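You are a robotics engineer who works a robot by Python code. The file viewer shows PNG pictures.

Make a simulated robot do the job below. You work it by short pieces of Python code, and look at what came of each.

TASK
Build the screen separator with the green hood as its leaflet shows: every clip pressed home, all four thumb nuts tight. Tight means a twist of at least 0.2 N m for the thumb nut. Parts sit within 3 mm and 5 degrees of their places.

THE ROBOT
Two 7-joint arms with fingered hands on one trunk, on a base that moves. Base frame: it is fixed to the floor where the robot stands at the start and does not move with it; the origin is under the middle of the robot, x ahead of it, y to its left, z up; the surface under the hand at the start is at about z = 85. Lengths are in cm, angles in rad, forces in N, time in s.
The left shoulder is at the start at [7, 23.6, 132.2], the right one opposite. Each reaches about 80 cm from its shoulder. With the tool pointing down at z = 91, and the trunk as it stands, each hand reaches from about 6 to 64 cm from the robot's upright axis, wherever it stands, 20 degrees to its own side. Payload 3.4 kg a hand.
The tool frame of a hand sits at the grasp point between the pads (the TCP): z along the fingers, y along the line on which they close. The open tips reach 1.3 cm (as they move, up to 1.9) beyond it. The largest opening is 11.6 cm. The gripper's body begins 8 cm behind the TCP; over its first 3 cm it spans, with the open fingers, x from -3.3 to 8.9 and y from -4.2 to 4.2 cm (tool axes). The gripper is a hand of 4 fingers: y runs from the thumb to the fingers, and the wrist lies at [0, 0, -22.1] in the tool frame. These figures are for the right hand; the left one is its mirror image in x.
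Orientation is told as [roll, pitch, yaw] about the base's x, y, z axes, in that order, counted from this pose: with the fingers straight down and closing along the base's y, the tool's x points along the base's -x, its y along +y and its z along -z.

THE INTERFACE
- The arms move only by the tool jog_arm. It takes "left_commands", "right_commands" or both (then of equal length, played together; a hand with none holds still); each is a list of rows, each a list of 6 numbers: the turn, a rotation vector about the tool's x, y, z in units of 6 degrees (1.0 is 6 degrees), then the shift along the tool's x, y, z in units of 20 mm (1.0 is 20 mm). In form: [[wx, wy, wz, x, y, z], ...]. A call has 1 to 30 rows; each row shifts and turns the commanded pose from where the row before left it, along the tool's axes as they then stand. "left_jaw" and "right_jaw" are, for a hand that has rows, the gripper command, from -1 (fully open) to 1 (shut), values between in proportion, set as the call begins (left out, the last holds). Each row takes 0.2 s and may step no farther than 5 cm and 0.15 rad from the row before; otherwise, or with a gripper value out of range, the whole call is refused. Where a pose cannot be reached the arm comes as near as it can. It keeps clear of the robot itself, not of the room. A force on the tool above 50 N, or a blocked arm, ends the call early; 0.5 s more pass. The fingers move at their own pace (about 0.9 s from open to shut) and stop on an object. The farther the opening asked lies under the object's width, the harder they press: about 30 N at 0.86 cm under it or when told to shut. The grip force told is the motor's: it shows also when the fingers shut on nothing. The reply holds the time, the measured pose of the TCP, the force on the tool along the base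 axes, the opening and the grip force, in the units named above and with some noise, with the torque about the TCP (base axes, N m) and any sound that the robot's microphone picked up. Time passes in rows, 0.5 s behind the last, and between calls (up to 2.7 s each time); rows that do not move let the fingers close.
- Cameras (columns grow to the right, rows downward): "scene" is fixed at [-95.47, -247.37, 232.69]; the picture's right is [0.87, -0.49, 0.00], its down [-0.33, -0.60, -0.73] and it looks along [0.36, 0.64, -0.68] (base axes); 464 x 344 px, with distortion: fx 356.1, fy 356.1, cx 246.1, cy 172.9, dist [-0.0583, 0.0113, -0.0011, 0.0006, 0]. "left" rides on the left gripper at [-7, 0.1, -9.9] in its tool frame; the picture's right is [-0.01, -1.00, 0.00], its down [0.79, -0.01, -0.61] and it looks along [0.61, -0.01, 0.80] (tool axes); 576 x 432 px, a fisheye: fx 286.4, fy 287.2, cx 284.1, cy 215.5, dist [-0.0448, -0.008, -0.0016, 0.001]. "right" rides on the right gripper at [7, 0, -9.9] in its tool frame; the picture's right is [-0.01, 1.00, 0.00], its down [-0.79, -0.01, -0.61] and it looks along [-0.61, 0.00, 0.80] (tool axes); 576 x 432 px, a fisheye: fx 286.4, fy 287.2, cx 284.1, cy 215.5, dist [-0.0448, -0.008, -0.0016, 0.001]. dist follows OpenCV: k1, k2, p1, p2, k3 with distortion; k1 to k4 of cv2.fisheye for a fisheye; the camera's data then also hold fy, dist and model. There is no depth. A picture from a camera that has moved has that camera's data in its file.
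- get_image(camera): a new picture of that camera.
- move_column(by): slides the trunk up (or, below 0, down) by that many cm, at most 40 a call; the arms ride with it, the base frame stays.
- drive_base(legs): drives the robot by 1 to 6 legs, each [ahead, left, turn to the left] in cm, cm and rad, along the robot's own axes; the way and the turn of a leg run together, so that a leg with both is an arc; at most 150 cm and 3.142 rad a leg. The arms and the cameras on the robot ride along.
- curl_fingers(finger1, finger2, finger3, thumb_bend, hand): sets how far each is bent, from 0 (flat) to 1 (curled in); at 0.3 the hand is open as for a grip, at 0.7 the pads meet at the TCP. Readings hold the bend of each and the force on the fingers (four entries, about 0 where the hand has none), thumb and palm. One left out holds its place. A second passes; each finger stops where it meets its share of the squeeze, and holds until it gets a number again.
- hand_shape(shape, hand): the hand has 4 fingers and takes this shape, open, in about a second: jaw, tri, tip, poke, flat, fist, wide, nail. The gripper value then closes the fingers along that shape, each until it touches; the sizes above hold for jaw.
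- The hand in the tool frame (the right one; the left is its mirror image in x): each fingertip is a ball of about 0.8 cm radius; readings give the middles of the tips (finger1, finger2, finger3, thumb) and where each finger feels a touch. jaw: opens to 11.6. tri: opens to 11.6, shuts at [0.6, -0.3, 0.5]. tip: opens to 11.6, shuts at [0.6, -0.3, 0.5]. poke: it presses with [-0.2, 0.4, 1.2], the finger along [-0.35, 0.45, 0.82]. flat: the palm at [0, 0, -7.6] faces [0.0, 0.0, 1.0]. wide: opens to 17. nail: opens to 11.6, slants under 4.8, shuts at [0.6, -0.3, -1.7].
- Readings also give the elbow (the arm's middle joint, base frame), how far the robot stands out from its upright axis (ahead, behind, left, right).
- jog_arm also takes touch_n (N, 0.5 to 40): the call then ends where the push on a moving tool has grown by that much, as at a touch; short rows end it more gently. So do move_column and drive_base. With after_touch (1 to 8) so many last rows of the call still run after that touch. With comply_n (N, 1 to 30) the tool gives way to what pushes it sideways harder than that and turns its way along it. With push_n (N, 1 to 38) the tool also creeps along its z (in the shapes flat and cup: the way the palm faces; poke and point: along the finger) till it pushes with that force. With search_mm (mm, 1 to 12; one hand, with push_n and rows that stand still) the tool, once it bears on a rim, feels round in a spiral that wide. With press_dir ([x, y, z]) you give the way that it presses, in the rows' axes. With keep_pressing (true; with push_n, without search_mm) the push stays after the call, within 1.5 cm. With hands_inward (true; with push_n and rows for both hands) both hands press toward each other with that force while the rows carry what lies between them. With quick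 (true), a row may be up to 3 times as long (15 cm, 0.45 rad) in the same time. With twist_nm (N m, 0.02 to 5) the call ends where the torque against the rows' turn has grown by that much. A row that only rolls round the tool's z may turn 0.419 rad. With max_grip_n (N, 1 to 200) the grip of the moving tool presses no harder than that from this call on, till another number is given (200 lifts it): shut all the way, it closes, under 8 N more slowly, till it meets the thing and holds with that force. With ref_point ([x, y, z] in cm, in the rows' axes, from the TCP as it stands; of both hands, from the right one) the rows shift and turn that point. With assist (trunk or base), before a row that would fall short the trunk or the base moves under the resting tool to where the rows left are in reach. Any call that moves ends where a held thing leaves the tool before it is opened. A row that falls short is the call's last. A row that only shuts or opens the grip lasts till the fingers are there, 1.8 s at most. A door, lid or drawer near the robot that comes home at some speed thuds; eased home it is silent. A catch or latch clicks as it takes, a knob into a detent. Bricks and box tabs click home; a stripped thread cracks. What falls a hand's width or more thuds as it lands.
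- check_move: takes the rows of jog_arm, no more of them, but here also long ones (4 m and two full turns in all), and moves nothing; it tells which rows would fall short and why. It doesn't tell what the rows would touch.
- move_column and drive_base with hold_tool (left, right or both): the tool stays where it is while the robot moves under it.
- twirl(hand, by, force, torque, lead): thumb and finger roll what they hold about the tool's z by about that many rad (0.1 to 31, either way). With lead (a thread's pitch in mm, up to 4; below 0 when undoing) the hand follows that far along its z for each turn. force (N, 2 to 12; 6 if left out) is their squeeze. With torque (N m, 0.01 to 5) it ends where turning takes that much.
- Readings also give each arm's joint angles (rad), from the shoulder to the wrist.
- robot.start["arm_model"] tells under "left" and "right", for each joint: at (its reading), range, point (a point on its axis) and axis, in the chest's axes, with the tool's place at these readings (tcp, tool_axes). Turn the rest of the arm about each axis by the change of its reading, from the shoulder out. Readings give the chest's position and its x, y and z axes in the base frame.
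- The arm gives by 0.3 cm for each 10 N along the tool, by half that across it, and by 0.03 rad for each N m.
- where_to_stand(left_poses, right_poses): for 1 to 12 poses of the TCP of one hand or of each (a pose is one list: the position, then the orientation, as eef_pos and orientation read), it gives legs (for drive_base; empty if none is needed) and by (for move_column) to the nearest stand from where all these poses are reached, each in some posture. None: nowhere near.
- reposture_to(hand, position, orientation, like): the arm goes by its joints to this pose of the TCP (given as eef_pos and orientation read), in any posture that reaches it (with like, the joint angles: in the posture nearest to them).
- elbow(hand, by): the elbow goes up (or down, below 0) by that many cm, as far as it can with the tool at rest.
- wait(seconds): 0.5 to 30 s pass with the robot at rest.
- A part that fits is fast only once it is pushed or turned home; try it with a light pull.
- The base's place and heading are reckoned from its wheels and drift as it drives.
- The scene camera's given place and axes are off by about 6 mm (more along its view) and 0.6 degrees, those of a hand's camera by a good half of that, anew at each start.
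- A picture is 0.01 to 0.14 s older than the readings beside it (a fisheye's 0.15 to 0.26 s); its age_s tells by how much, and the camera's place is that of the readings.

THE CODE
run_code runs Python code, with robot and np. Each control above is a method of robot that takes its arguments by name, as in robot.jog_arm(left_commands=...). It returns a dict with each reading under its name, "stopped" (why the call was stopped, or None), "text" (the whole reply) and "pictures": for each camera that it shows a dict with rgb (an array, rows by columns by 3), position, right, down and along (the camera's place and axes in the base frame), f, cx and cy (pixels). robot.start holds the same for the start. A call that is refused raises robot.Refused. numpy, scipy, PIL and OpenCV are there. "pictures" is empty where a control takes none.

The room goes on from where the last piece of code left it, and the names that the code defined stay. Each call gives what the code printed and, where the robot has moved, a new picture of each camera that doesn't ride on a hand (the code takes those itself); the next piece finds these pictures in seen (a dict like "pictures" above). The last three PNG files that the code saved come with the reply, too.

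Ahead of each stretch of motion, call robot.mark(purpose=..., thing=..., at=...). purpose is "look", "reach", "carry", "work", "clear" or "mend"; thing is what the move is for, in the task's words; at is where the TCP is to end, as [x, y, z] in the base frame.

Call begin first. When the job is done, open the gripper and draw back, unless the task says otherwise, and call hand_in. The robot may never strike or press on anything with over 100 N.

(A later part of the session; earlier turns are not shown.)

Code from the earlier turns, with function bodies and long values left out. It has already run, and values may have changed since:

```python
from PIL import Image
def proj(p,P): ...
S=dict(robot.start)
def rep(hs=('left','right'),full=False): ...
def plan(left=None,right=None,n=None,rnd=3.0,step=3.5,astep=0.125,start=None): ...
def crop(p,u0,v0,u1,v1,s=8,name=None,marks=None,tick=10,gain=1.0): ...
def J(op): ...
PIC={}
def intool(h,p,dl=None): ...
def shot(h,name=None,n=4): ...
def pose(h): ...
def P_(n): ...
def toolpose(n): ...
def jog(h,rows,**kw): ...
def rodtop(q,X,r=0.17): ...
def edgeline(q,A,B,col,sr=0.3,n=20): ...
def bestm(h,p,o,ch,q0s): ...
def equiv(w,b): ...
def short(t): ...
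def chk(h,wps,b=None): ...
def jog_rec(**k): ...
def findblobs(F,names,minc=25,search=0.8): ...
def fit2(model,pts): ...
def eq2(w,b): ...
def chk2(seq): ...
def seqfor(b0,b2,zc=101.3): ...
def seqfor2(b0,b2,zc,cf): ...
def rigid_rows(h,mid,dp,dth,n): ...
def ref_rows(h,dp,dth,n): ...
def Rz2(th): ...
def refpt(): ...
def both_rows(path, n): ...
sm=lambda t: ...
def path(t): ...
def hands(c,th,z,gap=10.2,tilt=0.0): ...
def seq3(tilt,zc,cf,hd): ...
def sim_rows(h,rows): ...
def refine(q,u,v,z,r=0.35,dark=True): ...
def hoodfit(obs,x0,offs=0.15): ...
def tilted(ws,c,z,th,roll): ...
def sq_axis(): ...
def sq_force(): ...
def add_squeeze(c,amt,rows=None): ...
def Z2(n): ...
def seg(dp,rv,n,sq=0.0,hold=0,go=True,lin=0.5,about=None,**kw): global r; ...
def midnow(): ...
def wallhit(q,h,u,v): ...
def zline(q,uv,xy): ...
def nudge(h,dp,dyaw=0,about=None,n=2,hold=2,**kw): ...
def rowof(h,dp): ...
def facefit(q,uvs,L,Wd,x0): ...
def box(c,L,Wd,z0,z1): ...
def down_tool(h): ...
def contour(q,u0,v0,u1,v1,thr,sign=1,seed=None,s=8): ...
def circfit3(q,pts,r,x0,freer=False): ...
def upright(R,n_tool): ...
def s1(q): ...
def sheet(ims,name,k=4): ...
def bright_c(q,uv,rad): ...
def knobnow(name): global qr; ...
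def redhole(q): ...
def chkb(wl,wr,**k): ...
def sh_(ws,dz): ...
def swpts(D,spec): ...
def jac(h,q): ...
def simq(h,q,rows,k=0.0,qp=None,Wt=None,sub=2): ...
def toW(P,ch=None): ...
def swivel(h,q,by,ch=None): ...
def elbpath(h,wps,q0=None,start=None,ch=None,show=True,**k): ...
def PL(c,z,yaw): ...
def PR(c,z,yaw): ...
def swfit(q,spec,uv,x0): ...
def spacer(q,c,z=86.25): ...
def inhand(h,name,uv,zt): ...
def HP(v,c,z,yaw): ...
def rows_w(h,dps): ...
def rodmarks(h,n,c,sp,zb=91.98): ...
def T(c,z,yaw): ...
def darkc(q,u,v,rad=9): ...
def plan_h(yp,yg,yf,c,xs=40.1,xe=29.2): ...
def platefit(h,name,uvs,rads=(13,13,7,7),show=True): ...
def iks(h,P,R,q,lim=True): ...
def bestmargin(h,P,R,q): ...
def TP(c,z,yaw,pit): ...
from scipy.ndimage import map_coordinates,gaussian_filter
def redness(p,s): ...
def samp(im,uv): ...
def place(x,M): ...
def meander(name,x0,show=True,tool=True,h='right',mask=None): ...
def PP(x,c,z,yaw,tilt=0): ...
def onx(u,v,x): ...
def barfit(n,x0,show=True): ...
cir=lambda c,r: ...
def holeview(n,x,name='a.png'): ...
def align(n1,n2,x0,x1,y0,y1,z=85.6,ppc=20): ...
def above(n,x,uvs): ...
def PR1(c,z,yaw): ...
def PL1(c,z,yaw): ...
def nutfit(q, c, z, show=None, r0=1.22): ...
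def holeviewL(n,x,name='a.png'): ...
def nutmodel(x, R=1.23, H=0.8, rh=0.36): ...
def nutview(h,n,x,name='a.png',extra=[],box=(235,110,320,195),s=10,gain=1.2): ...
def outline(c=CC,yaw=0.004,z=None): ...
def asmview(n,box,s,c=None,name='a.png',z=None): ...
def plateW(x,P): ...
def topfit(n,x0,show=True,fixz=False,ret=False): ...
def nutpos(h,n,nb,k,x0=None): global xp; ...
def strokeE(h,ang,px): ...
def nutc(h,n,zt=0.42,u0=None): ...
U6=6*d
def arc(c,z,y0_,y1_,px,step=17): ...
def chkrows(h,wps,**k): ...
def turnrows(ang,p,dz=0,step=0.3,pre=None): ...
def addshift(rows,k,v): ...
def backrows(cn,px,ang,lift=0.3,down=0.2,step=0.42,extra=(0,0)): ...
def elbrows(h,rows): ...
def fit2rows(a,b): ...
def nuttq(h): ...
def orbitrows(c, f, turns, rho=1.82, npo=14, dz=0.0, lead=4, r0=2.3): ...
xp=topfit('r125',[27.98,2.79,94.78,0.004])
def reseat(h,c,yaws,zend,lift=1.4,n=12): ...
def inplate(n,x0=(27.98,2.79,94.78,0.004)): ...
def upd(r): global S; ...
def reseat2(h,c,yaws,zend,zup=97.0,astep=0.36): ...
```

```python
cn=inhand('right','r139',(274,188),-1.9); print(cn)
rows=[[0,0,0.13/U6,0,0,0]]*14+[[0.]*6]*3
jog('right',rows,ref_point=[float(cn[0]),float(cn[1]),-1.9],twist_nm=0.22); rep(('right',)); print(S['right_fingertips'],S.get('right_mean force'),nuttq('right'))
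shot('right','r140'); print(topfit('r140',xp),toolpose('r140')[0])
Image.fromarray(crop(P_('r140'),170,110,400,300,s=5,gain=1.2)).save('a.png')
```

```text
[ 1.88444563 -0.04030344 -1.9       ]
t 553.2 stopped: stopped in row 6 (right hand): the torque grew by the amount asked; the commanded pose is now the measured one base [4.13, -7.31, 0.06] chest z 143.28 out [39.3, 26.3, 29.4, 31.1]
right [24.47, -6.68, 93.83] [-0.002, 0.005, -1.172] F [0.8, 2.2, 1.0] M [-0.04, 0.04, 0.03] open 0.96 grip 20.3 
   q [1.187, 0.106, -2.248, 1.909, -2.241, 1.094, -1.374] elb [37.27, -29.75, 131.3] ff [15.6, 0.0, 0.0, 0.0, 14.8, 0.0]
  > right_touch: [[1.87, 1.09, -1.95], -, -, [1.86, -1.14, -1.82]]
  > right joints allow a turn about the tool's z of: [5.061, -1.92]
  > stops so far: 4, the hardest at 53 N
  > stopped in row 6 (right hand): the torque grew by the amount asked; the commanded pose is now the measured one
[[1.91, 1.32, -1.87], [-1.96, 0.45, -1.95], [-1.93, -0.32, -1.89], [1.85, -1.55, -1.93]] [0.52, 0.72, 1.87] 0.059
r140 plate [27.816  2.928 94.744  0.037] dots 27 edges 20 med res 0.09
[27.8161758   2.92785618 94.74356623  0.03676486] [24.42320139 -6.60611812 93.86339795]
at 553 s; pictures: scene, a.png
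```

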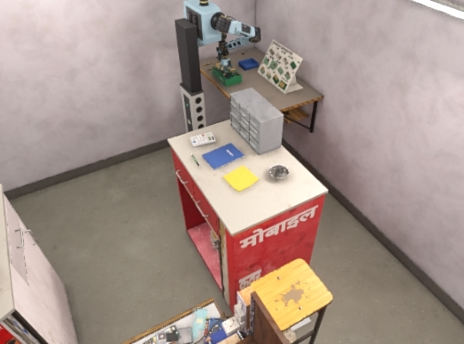

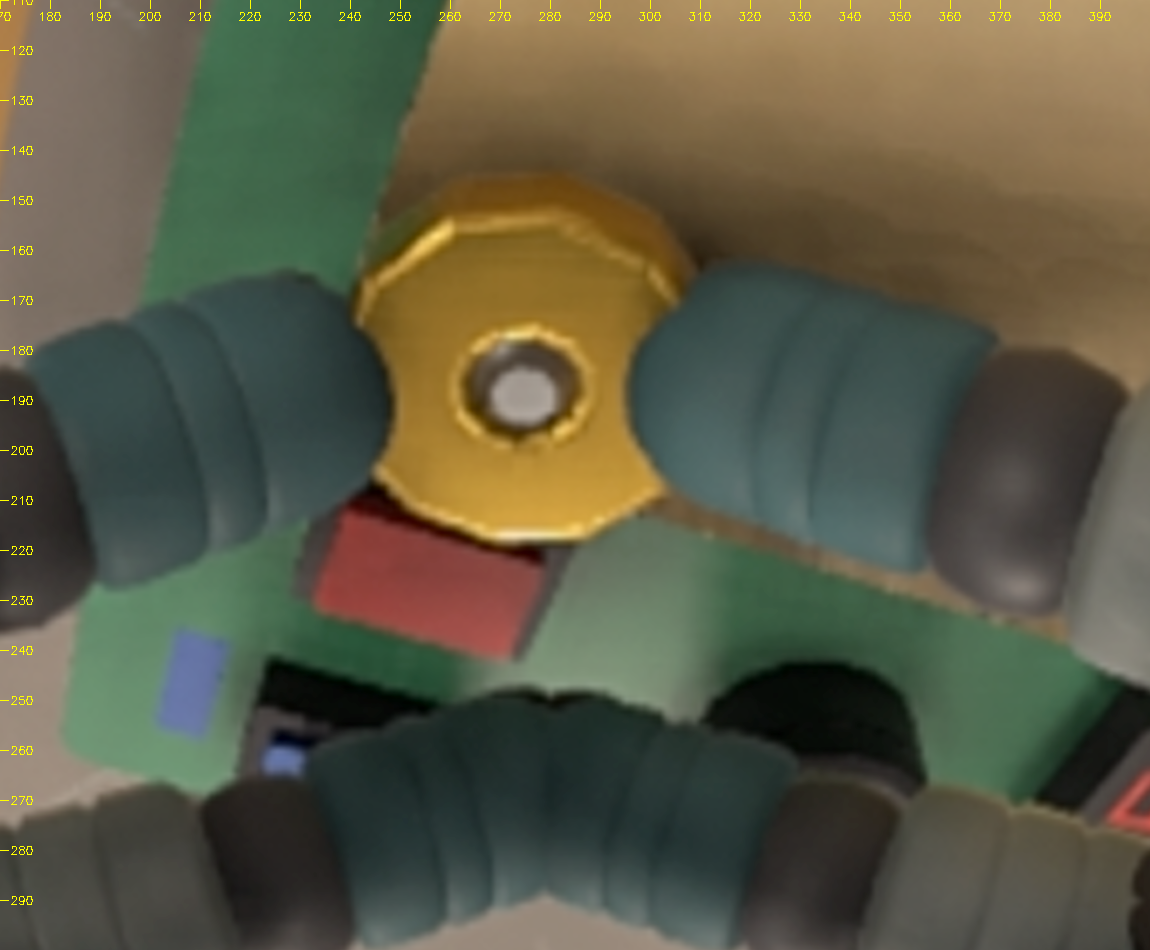

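```python
shot('right','r141'); shot('left','l120'); print(topfit('r141',xp),toolpose('r141')[0],topfit('l120',xp))
def nutspin(h,name,uv,zt,show=None):
    # spin of the 12-gon (mod 30 deg) in the world, from the outline of its top face
    p=PIC[name][2]; qt=intool(h,p); im=gaussian_filter(p['rgb'].astype(float),(0.6,0.6,0)); c=inhand(h,name,uv,zt)
    A=np.radians(np.arange(0,360,2.)); rad=np.linspace(1.0,1.45,46); pts=[]
    gold=(im[...,0]+im[...,1]-2*im[...,2])/(im.sum(2)+15)
    for a in A:
        P=np.c_[c[0]+rad*np.cos(a),c[1]+rad*np.sin(a),zt+0*rad]; u=proj(qt,P)
        teal=samp(im[...,2]-im[...,0],u)
        if (teal>0).any() : continue
        v=samp(gold,u); g=-np.gradient(v); k=g.argmax()
        if k<3 or k>42 or g[k]<0.012: continue
        w=np.clip(g[k-3:k+4]-0.5*g[k],0,None); pts.append((a,(w*rad[k-3:k+4]).sum()/w.sum()))
    pts=np.array(pts); cam=qt['position']; near=np.cos(pts[:,0]-np.arctan2(cam[1]-c[1],cam[0]-c[0]))<0.25; pts=pts[near]
    best=[]
    for s in np.radians(np.arange(0,30,0.5)):
        m=np.cos(np.pi/12)/np.cos((pts[:,0]-s)%(np.pi/6)-np.pi/12); X=np.c_[m,np.cos(pts[:,0]),np.sin(pts[:,0])]
        co=np.linalg.lstsq(X,pts[:,1],rcond=None)[0]; best.append((np.std(X@co-pts[:,1]),s,co))
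    e,s,co=min(best,key=lambda b:b[0]); R=toolpose(name)[1]; v=R@[np.cos(s),np.sin(s),0]
    print(name,'n',len(pts),'res %.3f (max %.3f)'%(e,max(b[0] for b in best)),'R %.2f'%co[0],'spin in tool %.1f'%np.degrees(s),'world %.1f'%(np.degrees(np.arctan2(v[1],v[0]))%30),'tool yaw %.1f'%np.degrees(np.arctan2(-R[1,0],-R[0,0])))
    return s
for n,uv,zt in (('r131',(277,155.5),0.45),('r133',(275.5,151.5),0.55),('r135',(276.5,145.5),1.35),('r136',(273,185),-1.7),('r138',(281.5,186),-1.8),('r139',(274,187.5),-1.85),('r140',(274,187.5),-1.85),('r141',(274,187.5),-1.85)):
    try: nutspin('right',n,uv,zt)
    except Exception as e: print(n,e)
Image.fromarray(np.hstack([crop(P_(n),230,135,320,230,s=9,gain=1.3) for n in ('r139','r141')])).save('a.png')
```

```text
r141 plate [27.816  2.928 94.744  0.037] dots 27 edges 20 med res 0.09
l120 plate [28.03   2.766 94.781  0.01 ] dots 20 edges 76 med res 0.23
[27.8160065   2.92775484 94.74376066  0.03675835] [24.42320139 -6.60611812 93.86339795] [28.03005356  2.76609318 94.78136485  0.01000034]
r131 n 88 res 0.010 (max 0.024) R 1.22 spin in tool 12.5 world 17.6 tool yaw 0.1
r133 n 74 res 0.008 (max 0.024) R 1.25 spin in tool 16.5 world 13.8 tool yaw -29.7
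r135 n 79 res 0.029 (max 0.037) R 1.24 spin in tool 21.0 world 9.2 tool yaw -29.8
r136 n 64 res 0.012 (max 0.028) R 1.25 spin in tool 19.0 world 11.2 tool yaw -29.8
r138 n 50 res 0.018 (max 0.033) R 1.21 spin in tool 16.5 world 13.7 tool yaw -29.8
r139 n 30 res 0.029 (max 0.035) R 0.94 spin in tool 19.5 world 10.7 tool yaw -29.8
r140 n 54 res 0.053 (max 0.065) R 1.27 spin in tool 13.5 world 9.3 tool yaw -67.2
r141 n 54 res 0.049 (max 0.060) R 1.24 spin in tool 13.5 world 9.3 tool yaw -67.2
at 553 s; pictures: a.png
```

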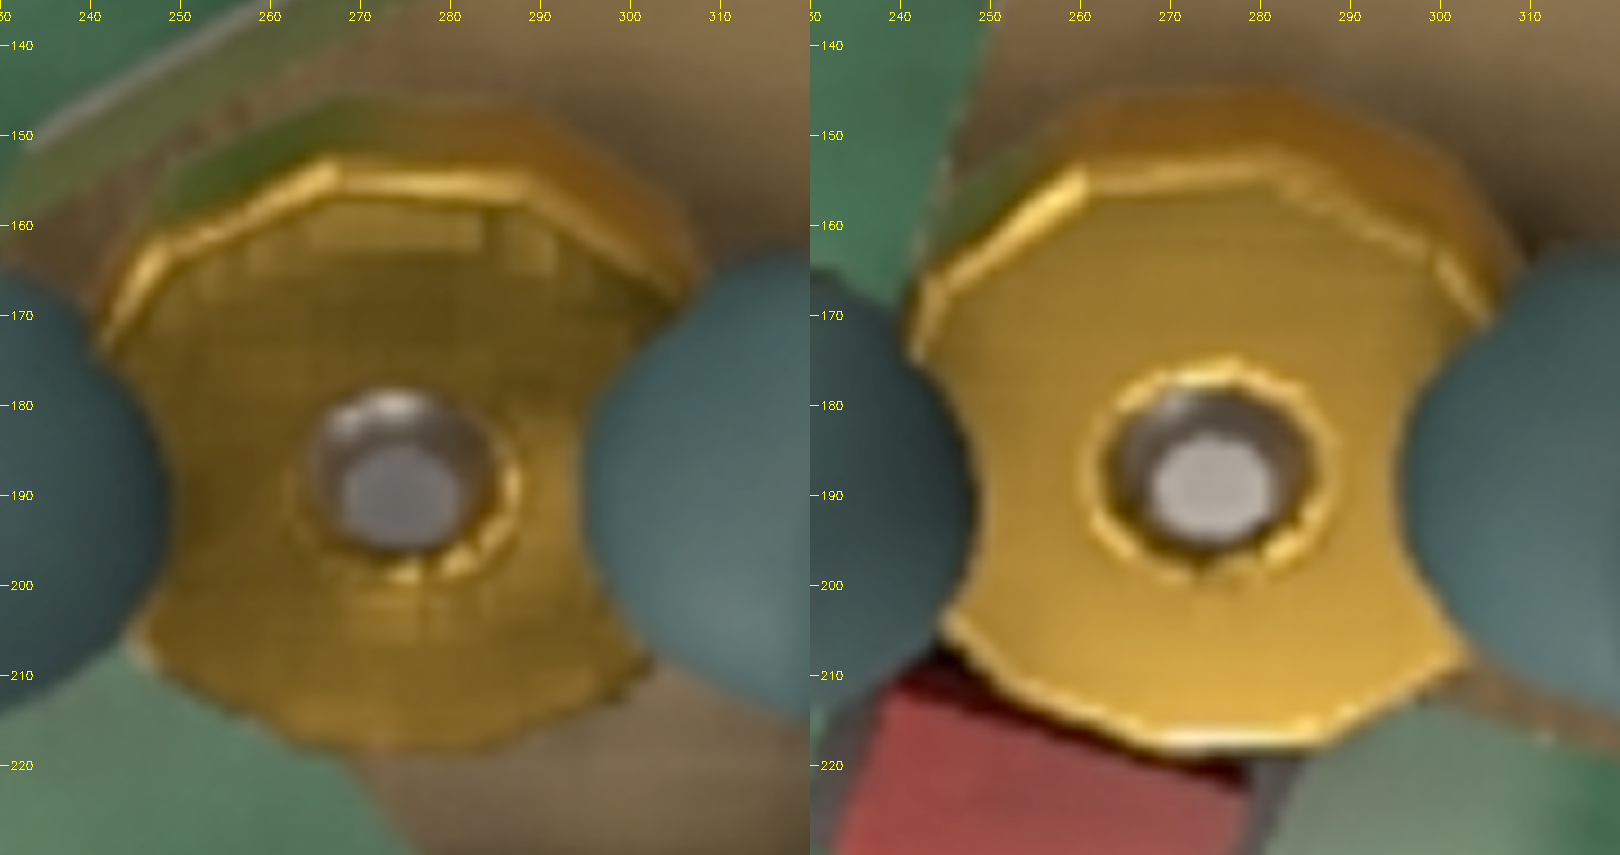

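```python
cn=inhand('right','r141',(274.5,187.5),-1.9); print(cn)
rows=[[0.]*6]*2+[[0,0,0.08/U6,0,0,0]]*4+[[0.]*6]*1
jog('right',rows,ref_point=[float(cn[0]),float(cn[1]),-1.9],twist_nm=0.30,right_jaw=1,max_grip_n=30); rep(('right',)); print(S['right_fingertips'],nuttq('right'))
shot('right','r142'); print(topfit('r142',xp),toolpose('r142')[0])
Image.fromarray(np.hstack([crop(P_(n),230,135,320,230,s=9,gain=1.3) for n in ('r141','r142')])).save('a.png')
```

```text
[ 1.90236249 -0.0243726  -1.9       ]
t 555.7 stopped: None base [4.13, -7.31, 0.06] chest z 143.28 out [38.6, 26.3, 29.3, 32.2]
right [23.91, -6.73, 93.83] [-0.003, 0.008, -1.487] F [3.7, -0.3, 1.5] M [0.0, 0.13, 0.26] open 0.86 grip 30.2 
   q [1.121, 0.152, -2.199, 1.923, -2.293, 1.155, -1.089] elb [36.46, -30.99, 130.0] ff [29.9, 0.1, 0.0, 0.1, 34.8, 0.0]
  > right_touch: [[1.84, 1.14, -1.9], -, -, [1.92, -1.29, -1.71]]
  > right joints allow a turn about the tool's z of: [4.712, -2.269]
  > stops so far: 4, the hardest at 53 N
[[1.91, 1.32, -1.87], [-1.96, 0.45, -1.95], [-1.88, -0.2, -1.98], [1.98, -1.41, -1.97]] 0.328
r142 plate [27.999  2.782 94.722  0.007] dots 16 edges 20 med res 0.06
[27.99892955  2.78192723 94.72150982  0.00704146] [23.84521426 -6.75192625 93.84446006]
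at 556 s; pictures: scene, a.png
```

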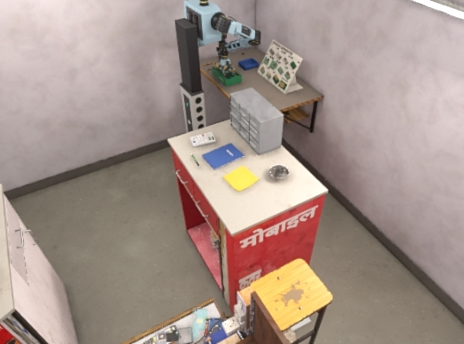

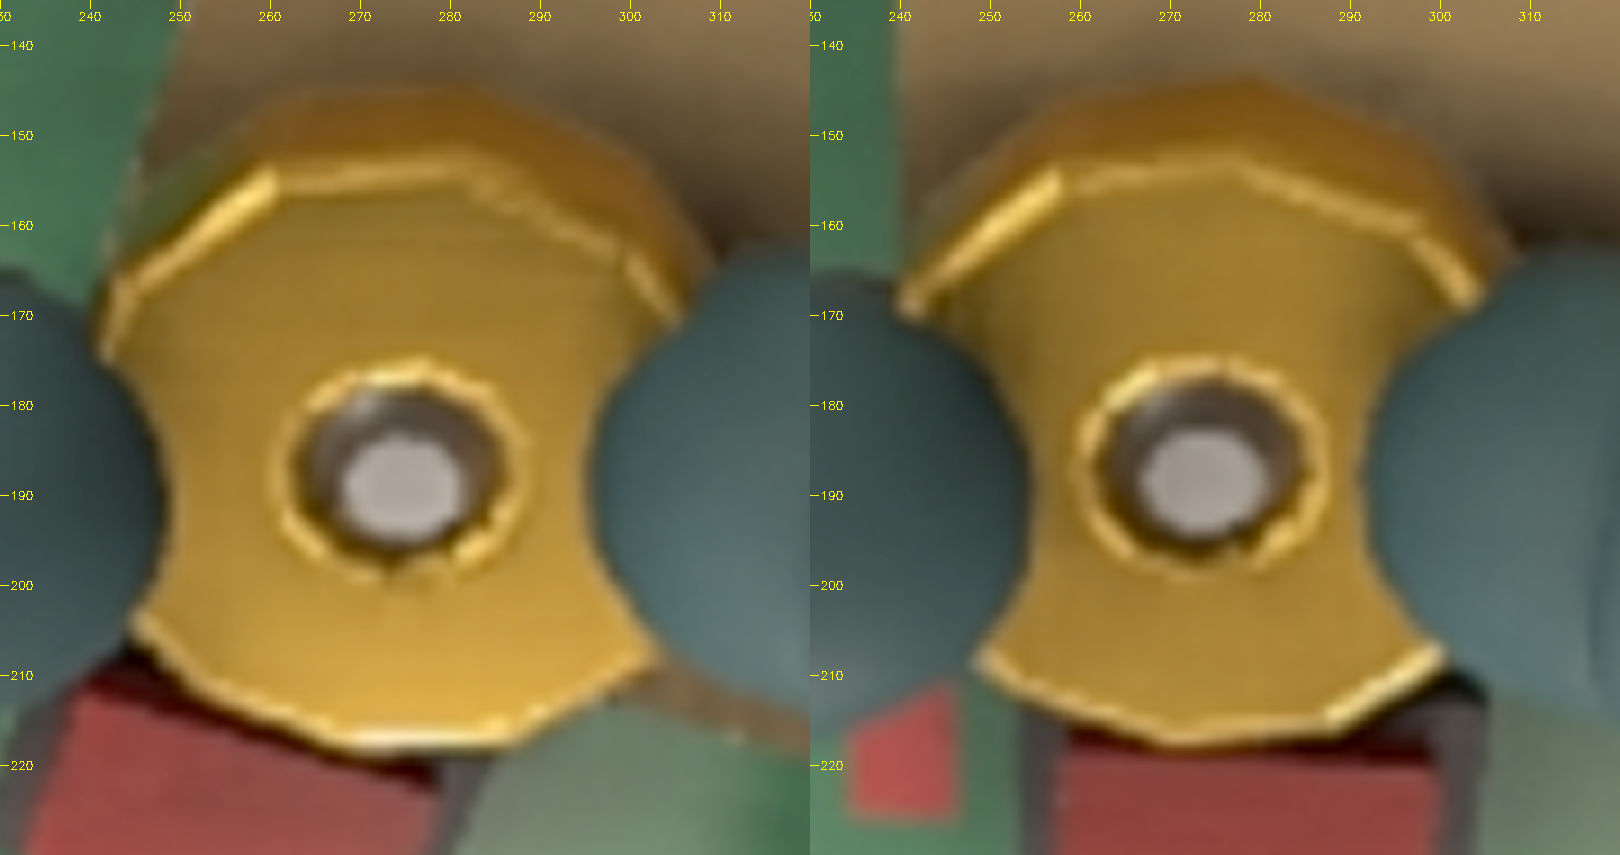

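```python
shot('left','l121'); c,r_=darkc(P_('l121'),272,151,rad=12); print(c)
Image.fromarray(crop(P_('l121'),205,105,365,215,s=6,gain=1.2)).save('a.png')
print(toolpose('l121')[0],topfit('l121',xp))
pB=pose('right')[0]
wr=[T((pB[0],pB[1]),98.5,-85),T((30,-22),101,0)]
rr=[[0.]*6]*3+plan(right=wr,rnd=2.5,step=2.0,astep=0.2)['right_commands']; print(len(rr))
print(robot.check_move(right_commands=rr)['text'][:400])
```

```text
[272.9255962  151.49981655]
l121 plate [28.02   2.726 94.792  0.009] dots 20 edges 74 med res 0.23
[30.50375177 10.51837148 96.2591483 ] [28.02038523  2.72642935 94.79214276  0.00871986]
15
every row is in reach
right fingertips at the last pose, as now bent (base frame): [[27.9, -20.7, 103.0], [31.7, -21.6, 103.1], [31.7, -22.2, 103.0], [27.9, -23.4, 103.1]]
at 556 s; pictures: scene, a.png
```

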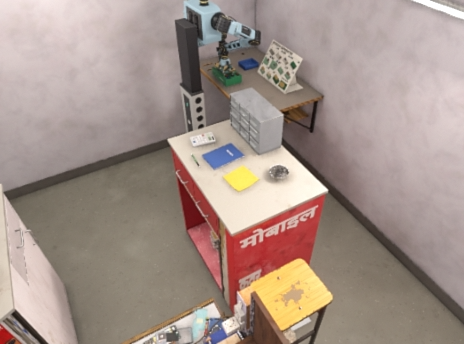

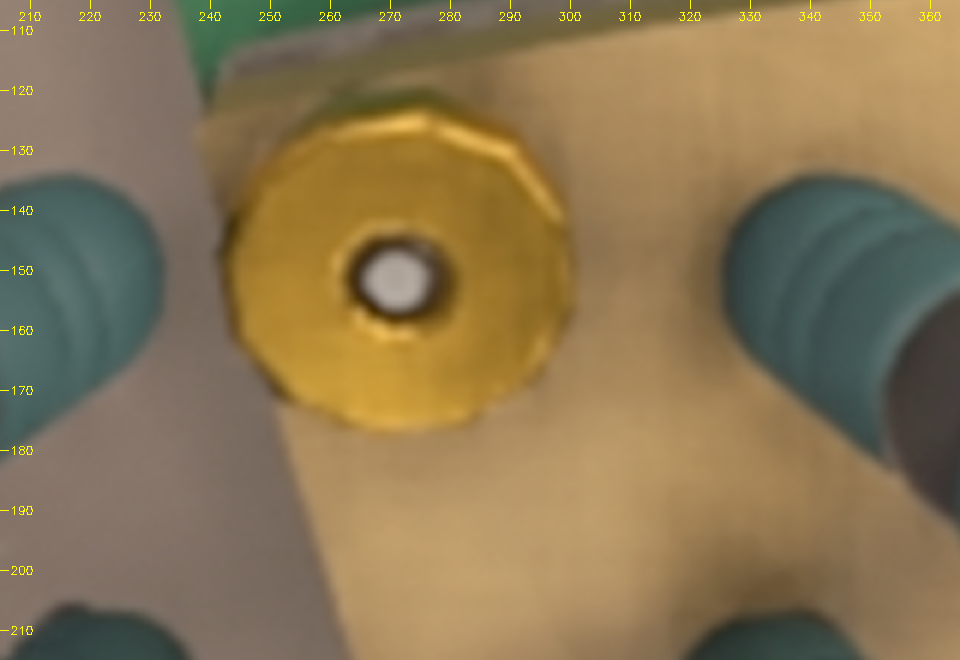

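```python
cn=inhand('left','l121',(271.3,151.5),0.45); print(cn)
ll=[[0,0,0,(cn[0]+1.87)/2,(cn[1]+0.0)/2,0.03]]+[[0.]*6]*4+turnrows(5.0,[-1.87,0.0],dz=0.04,step=0.28)+[[0.]*6]
la,ra=fit2rows(ll,rr); print(len(la)); e=elbrows('left',la)
t=robot.check_move(left_commands=la,right_commands=ra)['text']; print(t[:100])
if e<36.3 and t.startswith('every'):
    robot.mark(purpose="work",thing="thumb nut on rod C",at=[33.3,8.8,96.2])
    upd(robot.jog_arm(left_commands=la[:1],right_commands=ra[:1],right_jaw=J(3.9)))
    upd(robot.jog_arm(left_commands=la[1:],right_commands=ra[1:],left_jaw=1,max_grip_n=10,quick=True,twist_nm=0.2)); rep()
    print(S['left_fingertips'],nuttq('left'))
    shot('left','l122'); shot('right','r143')
    Image.fromarray(crop(P_('l122'),205,105,365,215,s=6,gain=1.2)).save('a.png')
    Image.fromarray(PIC['r143'][2]['rgb']).resize((1152,864),Image.LANCZOS).save('b.png')
```

```text
[-1.87283417  0.26498469  0.45      ]
25
  elbow max y 35.5 end [ 17.9  35.5 125.1] [ 0.44  0.83 -1.3   2.1   0.64 -1.42 -2.46]
every row is in reach
left fingertips at the last pose, as now bent (base frame): [[30.0, 11.9, 95.7
t 563.6 stopped: None base [4.13, -7.31, 0.06] chest z 143.2 out [36.6, 26.3, 48.7, 46.9]
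left [31.69, 8.78, 96.78] [-0.001, -0.011, 1.078] F [1.2, 0.8, 15.4] M [0.26, -0.15, 0.05] open 0.08 grip 10.3 
   q [0.466, 0.833, -1.304, 2.114, 0.649, -1.442, -2.449] elb [18.35, 35.64, 125.26] ff [19.6, 0.0, 0.0, 0.0, 20.4, 0.2]
right [29.85, -22.1, 101.27] [-0.004, -0.005, -0.006] F [0.7, -0.9, 0.1] M [-0.03, -0.01, -0.04] open 3.83 grip 0.0 
   q [1.632, 0.681, -2.477, 2.351, -2.236, 0.963, -2.78] elb [36.08, -45.11, 142.18] ff [0.1, 0.0, 0.1, 0.0, 0.1, 0.0]
  > left_touch: [[-1.86, 1.37, 1.25], -, -, [-1.69, -1.11, 1.18]]
  > left joints allow a turn about the tool's z of: [1.222, -5.061]
  > right joints allow a turn about the tool's z of: [6.283, -0.175]
  > stops so far: 4, the hardest at 53 N
[[-1.91, 1.17, 0.54], [1.96, 0.68, 0.4], [1.94, -0.51, 0.46], [-1.93, -0.88, 0.51]] 0.063
at 564 s; pictures: scene, a.png, b.png
```

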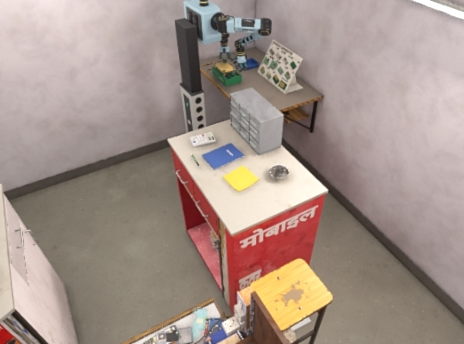

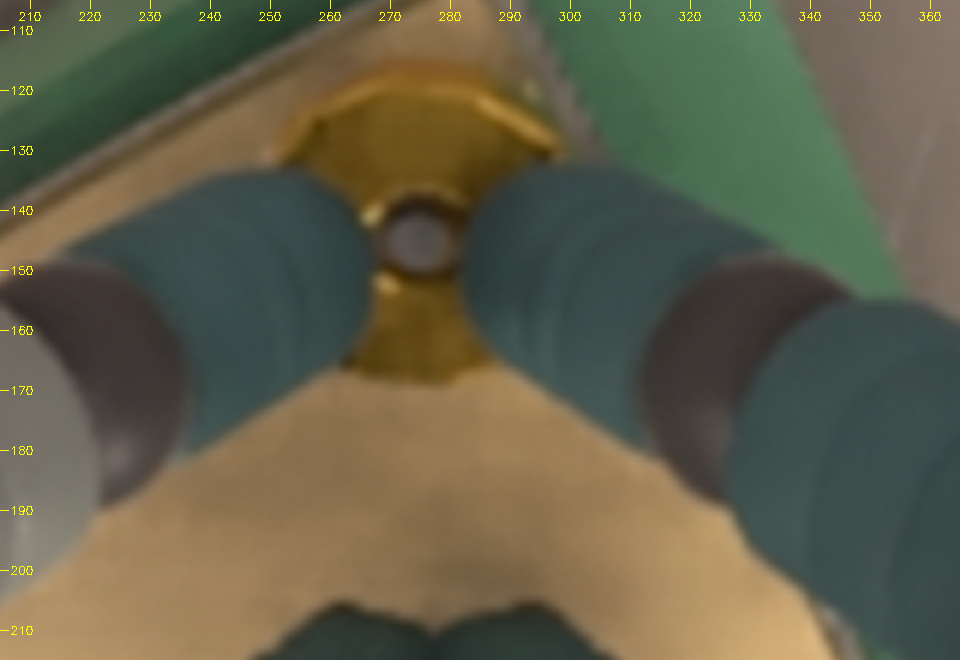

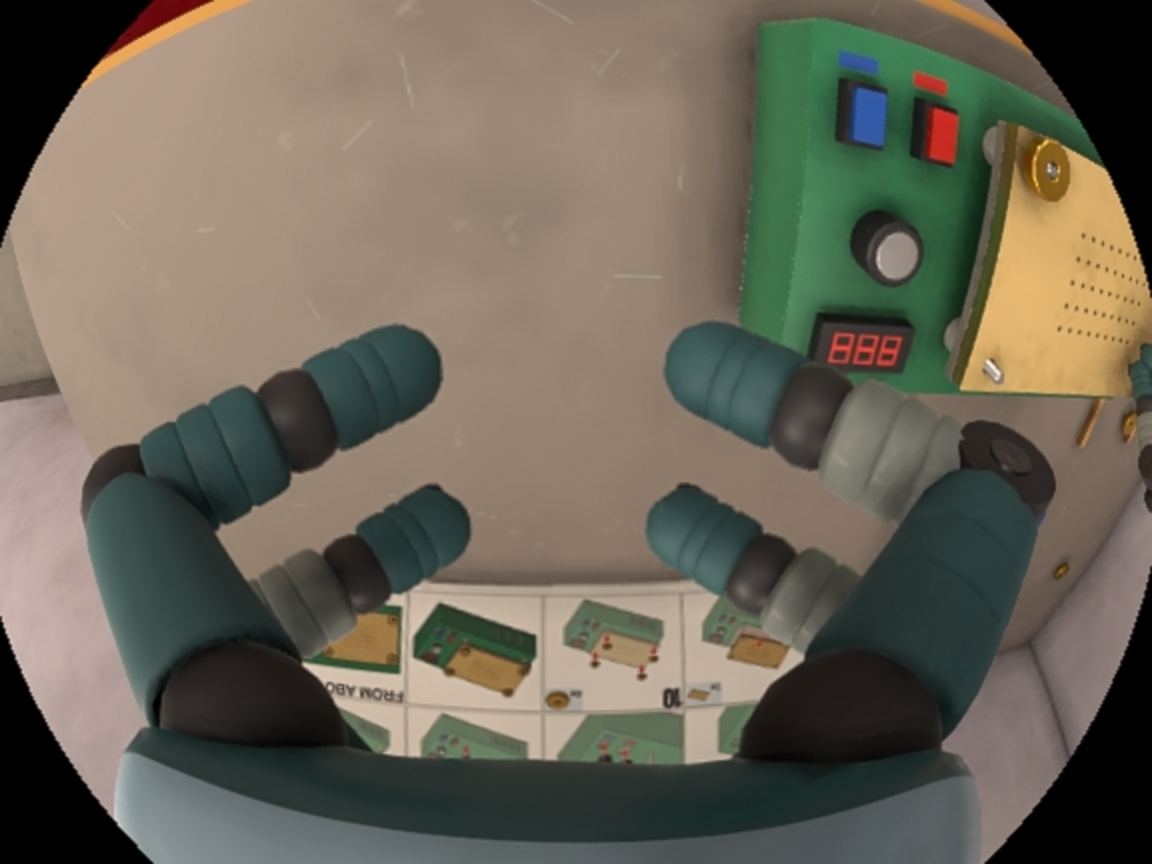

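```python
robot.mark(purpose="reach",thing="thumb nut on rod C",at=[30.5,10.8,94.1])
jog('left',[[0,0,0,0,0,-0.2],[0,0,0,0,0,-0.4]],left_jaw=1-4.5/8.5)
upd(robot.hand_shape(shape='nail',hand='left')); print(S['left_eef_pos'])
def nailseat(h,c,yaws,zend,astep=0.36,zs=None):
    # wind back about the rod with the TCP going down to zend; the open nail tips stay either side of the nut
    P1=PR1 if h=='right' else PL1; p,R=pose(h); n=len(yaws); zs=zs if zs is not None else np.linspace(p[2],zend+0.5,n+1)[1:]
    w=[P1(c,z-0.47,y) for y,z in zip(yaws,zs)]
    rows=plan(**{h:w},rnd=0.3,astep=astep)[h+'_commands']; dz=zs[-1]-zend
    return rows+[[0,0,0,0,0,dz*f/2] for f in (0.6,0.4)]+[[0.]*6]*3
nC=(32.39,10.43)
ll=nailseat('left',nC,(-260,-220,-180,-140,-100,-55,-12),94.15,zs=(97.3,97.2,96.8,96.3,95.7,95.1,94.6)); print(len(ll)); e=elbrows('left',ll)
t=robot.check_move(left_commands=ll)['text']; print(t[:100])
if e<36.3 and t.startswith('every'):
    jog('left',ll,left_jaw=J(3.4),quick=True); rep(('left',)); print(S['left_fingertips'])
    shot('left','l123'); x=topfit('l123',xp); print(x[2]-toolpose('l123')[0][2], topfit('r136',xp)[2]-toolpose('r136')[0][2])
    Image.fromarray(crop(P_('l123'),170,110,400,260,s=6,gain=1.2)).save('a.png')
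```

```text
[31.38, 8.94, 97.49]
21
  elbow max y 35.8 end [  0.1  15.5 117.4] [-0.46  0.01 -0.23  2.08 -0.1  -1.63  1.51]
every row is in reach
left fingertips at the last pose, as now bent (base frame): [[33.8, 16.9, 93.6
t 570.5 stopped: None base [4.13, -7.31, 0.06] chest z 143.37 out [37.1, 26.3, 29.0, 46.9]
left [30.58, 10.86, 94.11] [0.002, 0.0, -0.214] F [-0.3, -0.3, -0.1] M [-0.01, -0.04, 0.01] open 3.38 grip 0.1 
   q [-0.463, -0.049, -0.199, 2.065, -0.131, -1.616, 1.45] elb [0.15, 14.15, 117.99] ff [0.0, 0.0, 0.0, 0.1, 0.1, 0.1]
  > left joints allow a turn about the tool's z of: [5.585, -0.175]
  > stops so far: 4, the hardest at 53 N
[[-1.86, 2.44, -1.81], [1.89, 2.47, -1.73], [1.9, -2.46, -1.77], [-1.91, -2.52, -1.68]]
l123 plate [27.97   2.78  94.649  0.011] dots 13 edges 62 med res 0.24
r136 plate [27.9    2.76  94.795  0.006] dots 33 edges 43 med res 0.25
0.6689315415742954 0.837393712149705
at 571 s; pictures: scene, a.png
```

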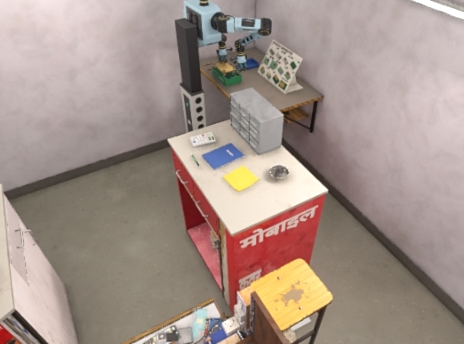

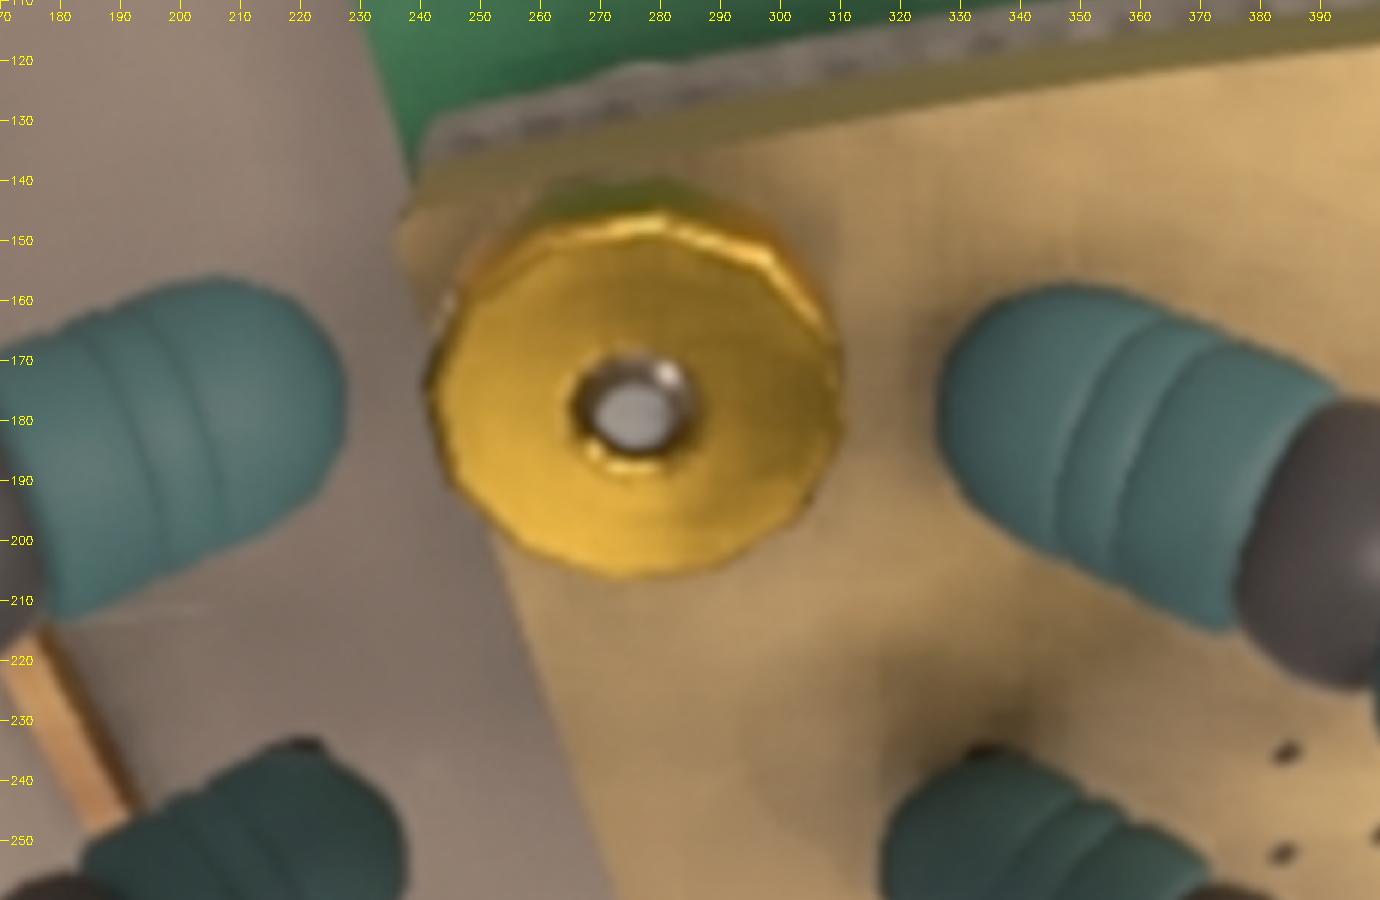

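```python
cn=inhand('left','l123',(276,177.5),-1.55); print(cn)
ll=[[0,0,0,(cn[0]+1.88)/2,(cn[1]+0.02)/2,0.085]]+[[0.]*6]*5+turnrows(5.0,[-1.88,-0.02],dz=0.0,step=0.23)+[[0.]*6]
print(len(ll)); e=elbrows('left',ll)
if e<36.3:
    robot.mark(purpose="work",thing="thumb nut on rod C",at=[31.5,8.8,93.9])
    jog('left',ll[:1])
    jog('left',ll[1:],left_jaw=1,max_grip_n=20,quick=True,twist_nm=0.2); rep(('left',))
    print(S['left_fingertips'],nuttq('left'))
    shot('left','l124'); x=topfit('l124',xp); print(x[2]-toolpose('l124')[0][2])
    Image.fromarray(crop(P_('l124'),170,110,400,280,s=6,gain=1.2)).save('a.png')
```

```text
[-1.80055519  0.01949807 -1.55      ]
30
  elbow max y 35.1 end [ 18.1  35.1 125. ] [ 0.46  0.81 -1.35  2.02  0.62 -1.35 -2.47]
t 574.8 stopped: stopped in row 14 (left hand): the torque grew by the amount asked; the commanded pose is now the measured one base [4.13, -7.31, 0.06] chest z 143.44 out [37.0, 26.3, 42.2, 46.8]
left [33.04, 12.28, 93.87] [-0.003, -0.001, -1.952] F [3.5, -0.6, 0.8] M [-0.02, 0.08, 0.08] open 0.88 grip 20.1 
   q [-0.187, 0.483, -0.51, 2.0, 0.314, -1.585, 0.185] elb [6.61, 27.92, 118.57] ff [18.3, 0.1, 0.1, 0.0, 19.9, 0.0]
  > left_touch: [[-1.93, 1.24, -1.83], -, -, [-1.71, -1.25, -1.7]]
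  > left joints allow a turn about the tool's z of: [3.84, -2.094]
  > stops so far: 4, the hardest at 53 N
  > stopped in row 14 (left hand): the torque grew by the amount asked; the commanded pose is now the measured one
[[-1.88, 1.39, -1.77], [1.84, 0.33, -2.0], [1.87, -0.38, -2.05], [-1.89, -1.41, -2.03]] 0.016
l124 plate [28.539  2.491 94.706  0.08 ] dots 4 edges 37 med res 0.22
0.8446402187114614
at 575 s; pictures: scene, a.png
```

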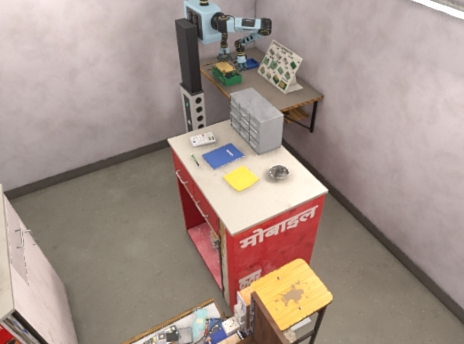

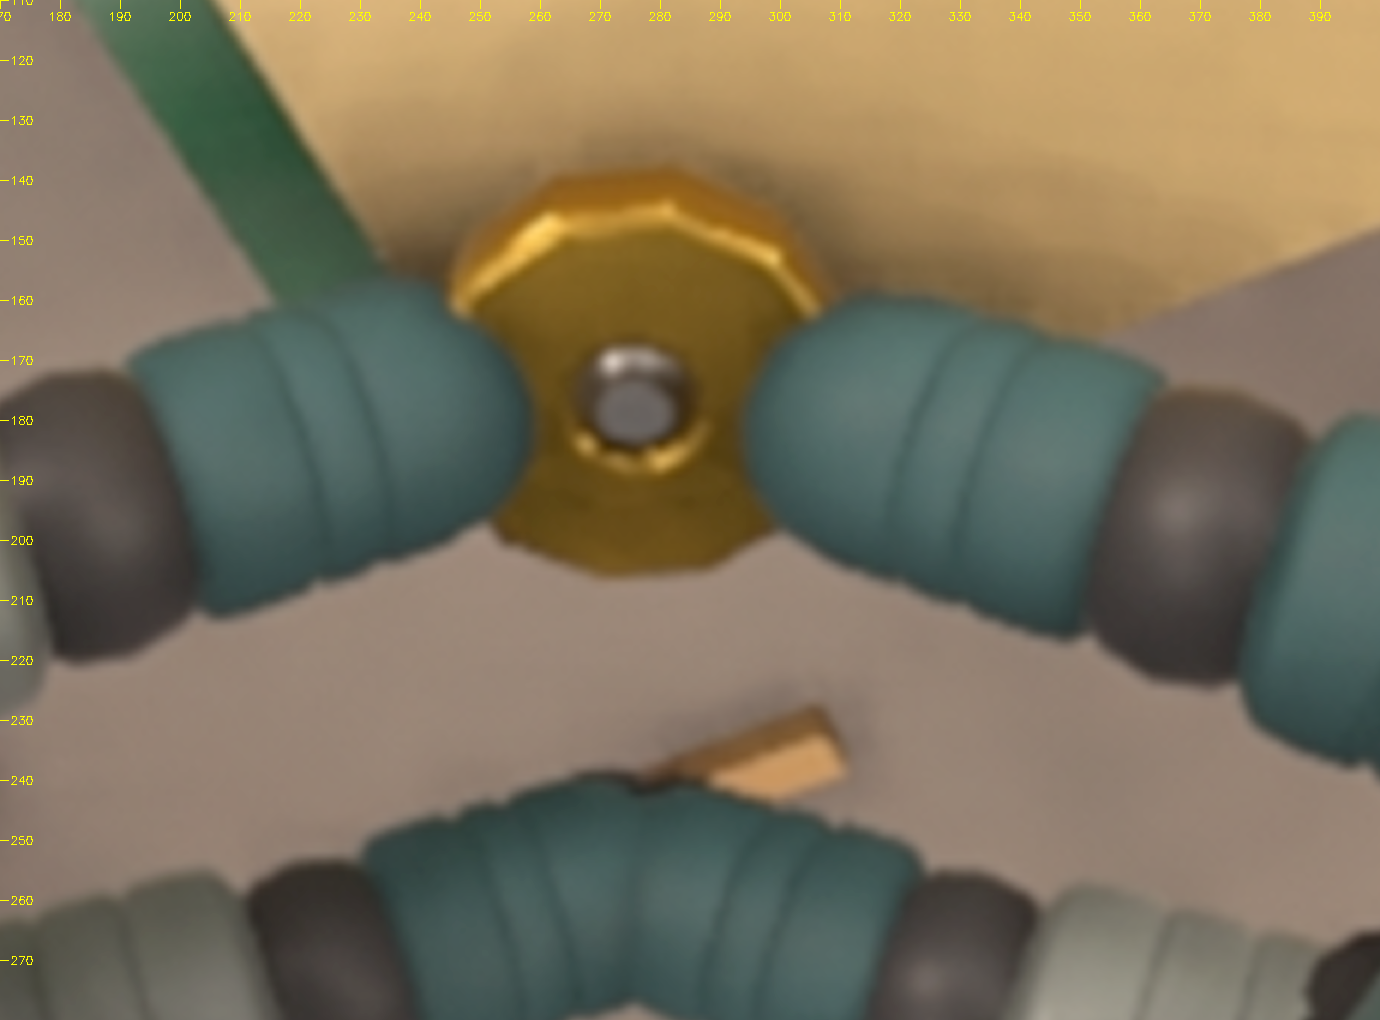

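```python
cn=inhand('left','l124',(276,176.5),-1.75); print(cn)
rows=[[0.]*6]*2+[[0,0,0.08/U6,0,0,0]]*4+[[0.]*6]*1
jog('left',rows,ref_point=[float(cn[0]),float(cn[1]),-1.9],twist_nm=0.32,left_jaw=1,max_grip_n=30); rep(('left',)); print(S['left_fingertips'],nuttq('left'))
shot('left','l125'); print(topfit('l125',xp),toolpose('l125')[0])
Image.fromarray(np.hstack([crop(P_(n),230,130,320,220,s=9,gain=1.3) for n in ('l124','l125')])).save('a.png')
```

```text
[-1.95397889  0.01301646 -1.75      ]
t 577.2 stopped: None base [4.13, -7.31, 0.06] chest z 143.24 out [37.1, 26.3, 43.6, 46.9]
left [33.63, 12.05, 93.91] [-0.01, 0.002, -2.261] F [4.1, -1.7, 0.5] M [0.04, 0.09, 0.31] open 0.81 grip 29.8 
   q [-0.112, 0.541, -0.593, 1.984, 0.365, -1.573, -0.045] elb [8.17, 29.21, 119.04] ff [29.3, 0.0, 0.1, 0.0, 32.2, 0.0]
  > left_touch: [[-1.8, 1.24, -1.82], -, -, [-1.76, -1.26, -1.65]]
  > left joints allow a turn about the tool's z of: [3.491, -2.269]
  > stops so far: 4, the hardest at 53 N
[[-1.97, 1.27, -1.86], [1.84, 0.33, -2.0], [1.85, -0.28, -2.09], [-1.88, -1.37, -1.89]] 0.232
l125 plate [27.93   2.815 94.722  0.002] dots 3 edges 37 med res 0.22
[27.93005665  2.81496238 94.72156975  0.00171819] [33.54719089 12.00421131 93.89712542]
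at 577 s; pictures: scene, a.png
```

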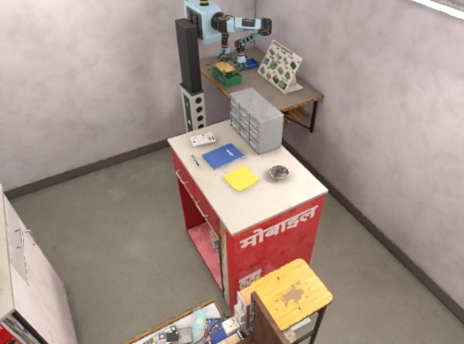

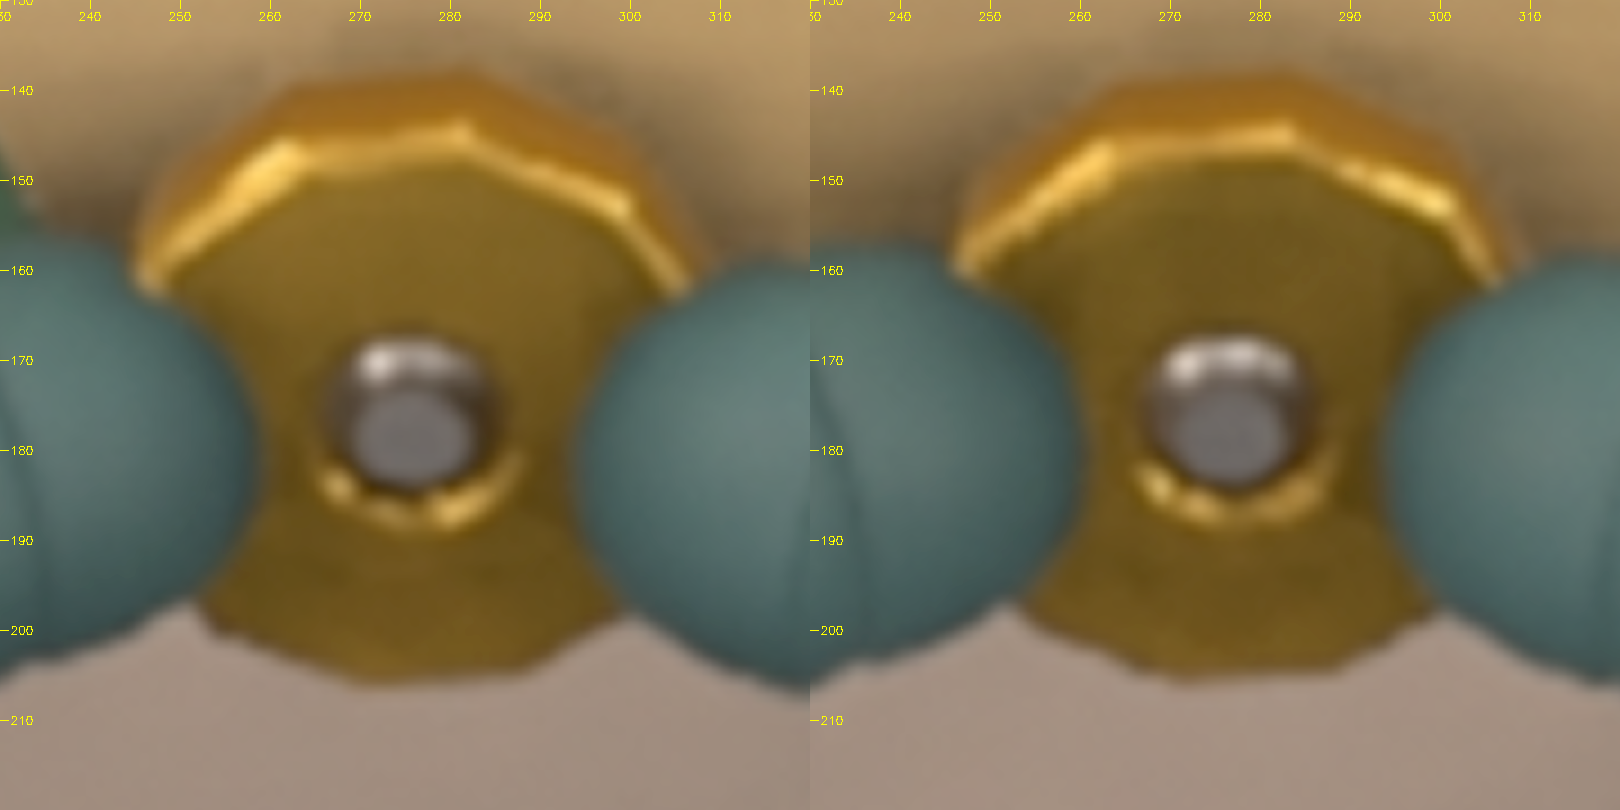

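```python
rows=[[0,0,0.06/U6,0,0,0]]*3+[[0.]*6]*1
jog('left',rows,ref_point=[-1.9,0.0,-1.9],twist_nm=0.22); rep(('left',)); print(S['left_fingertips'],nuttq('left'))
shot('left','l126'); print(topfit('l126',xp),toolpose('l126')[0])
Image.fromarray(np.hstack([crop(P_(n),230,130,320,220,s=9,gain=1.3) for n in ('l125','l126')])).save('a.png')
```

```text
t 578.3 stopped: None base [4.13, -7.31, 0.06] chest z 143.44 out [36.9, 26.3, 44.2, 46.9]
left [33.86, 11.67, 93.94] [-0.012, -0.001, -2.44] F [4.6, -3.2, -0.5] M [0.07, 0.12, 0.41] open 0.8 grip 30.1 
   q [-0.07, 0.569, -0.642, 1.976, 0.396, -1.566, -0.183] elb [9.65, 29.88, 119.39] ff [30.2, 0.0, 0.0, 0.1, 33.6, 0.0]
  > left_touch: [[-1.87, 1.27, -1.79], -, -, [-1.83, -1.24, -1.63]]
  > left joints allow a turn about the tool's z of: [3.316, -2.443]
  > stops so far: 4, the hardest at 53 N
[[-1.97, 1.27, -1.86], [1.84, 0.33, -2.0], [1.85, -0.28, -2.09], [-1.88, -1.37, -1.89]] 0.31
l126 plate [27.776  2.85  94.691 -0.022] dots 4 edges 38 med res 0.17
[27.77641837  2.85010847 94.69101944 -0.0224356 ] [33.81633725 11.67815067 93.85619164]
at 578 s; pictures: scene, a.png
```

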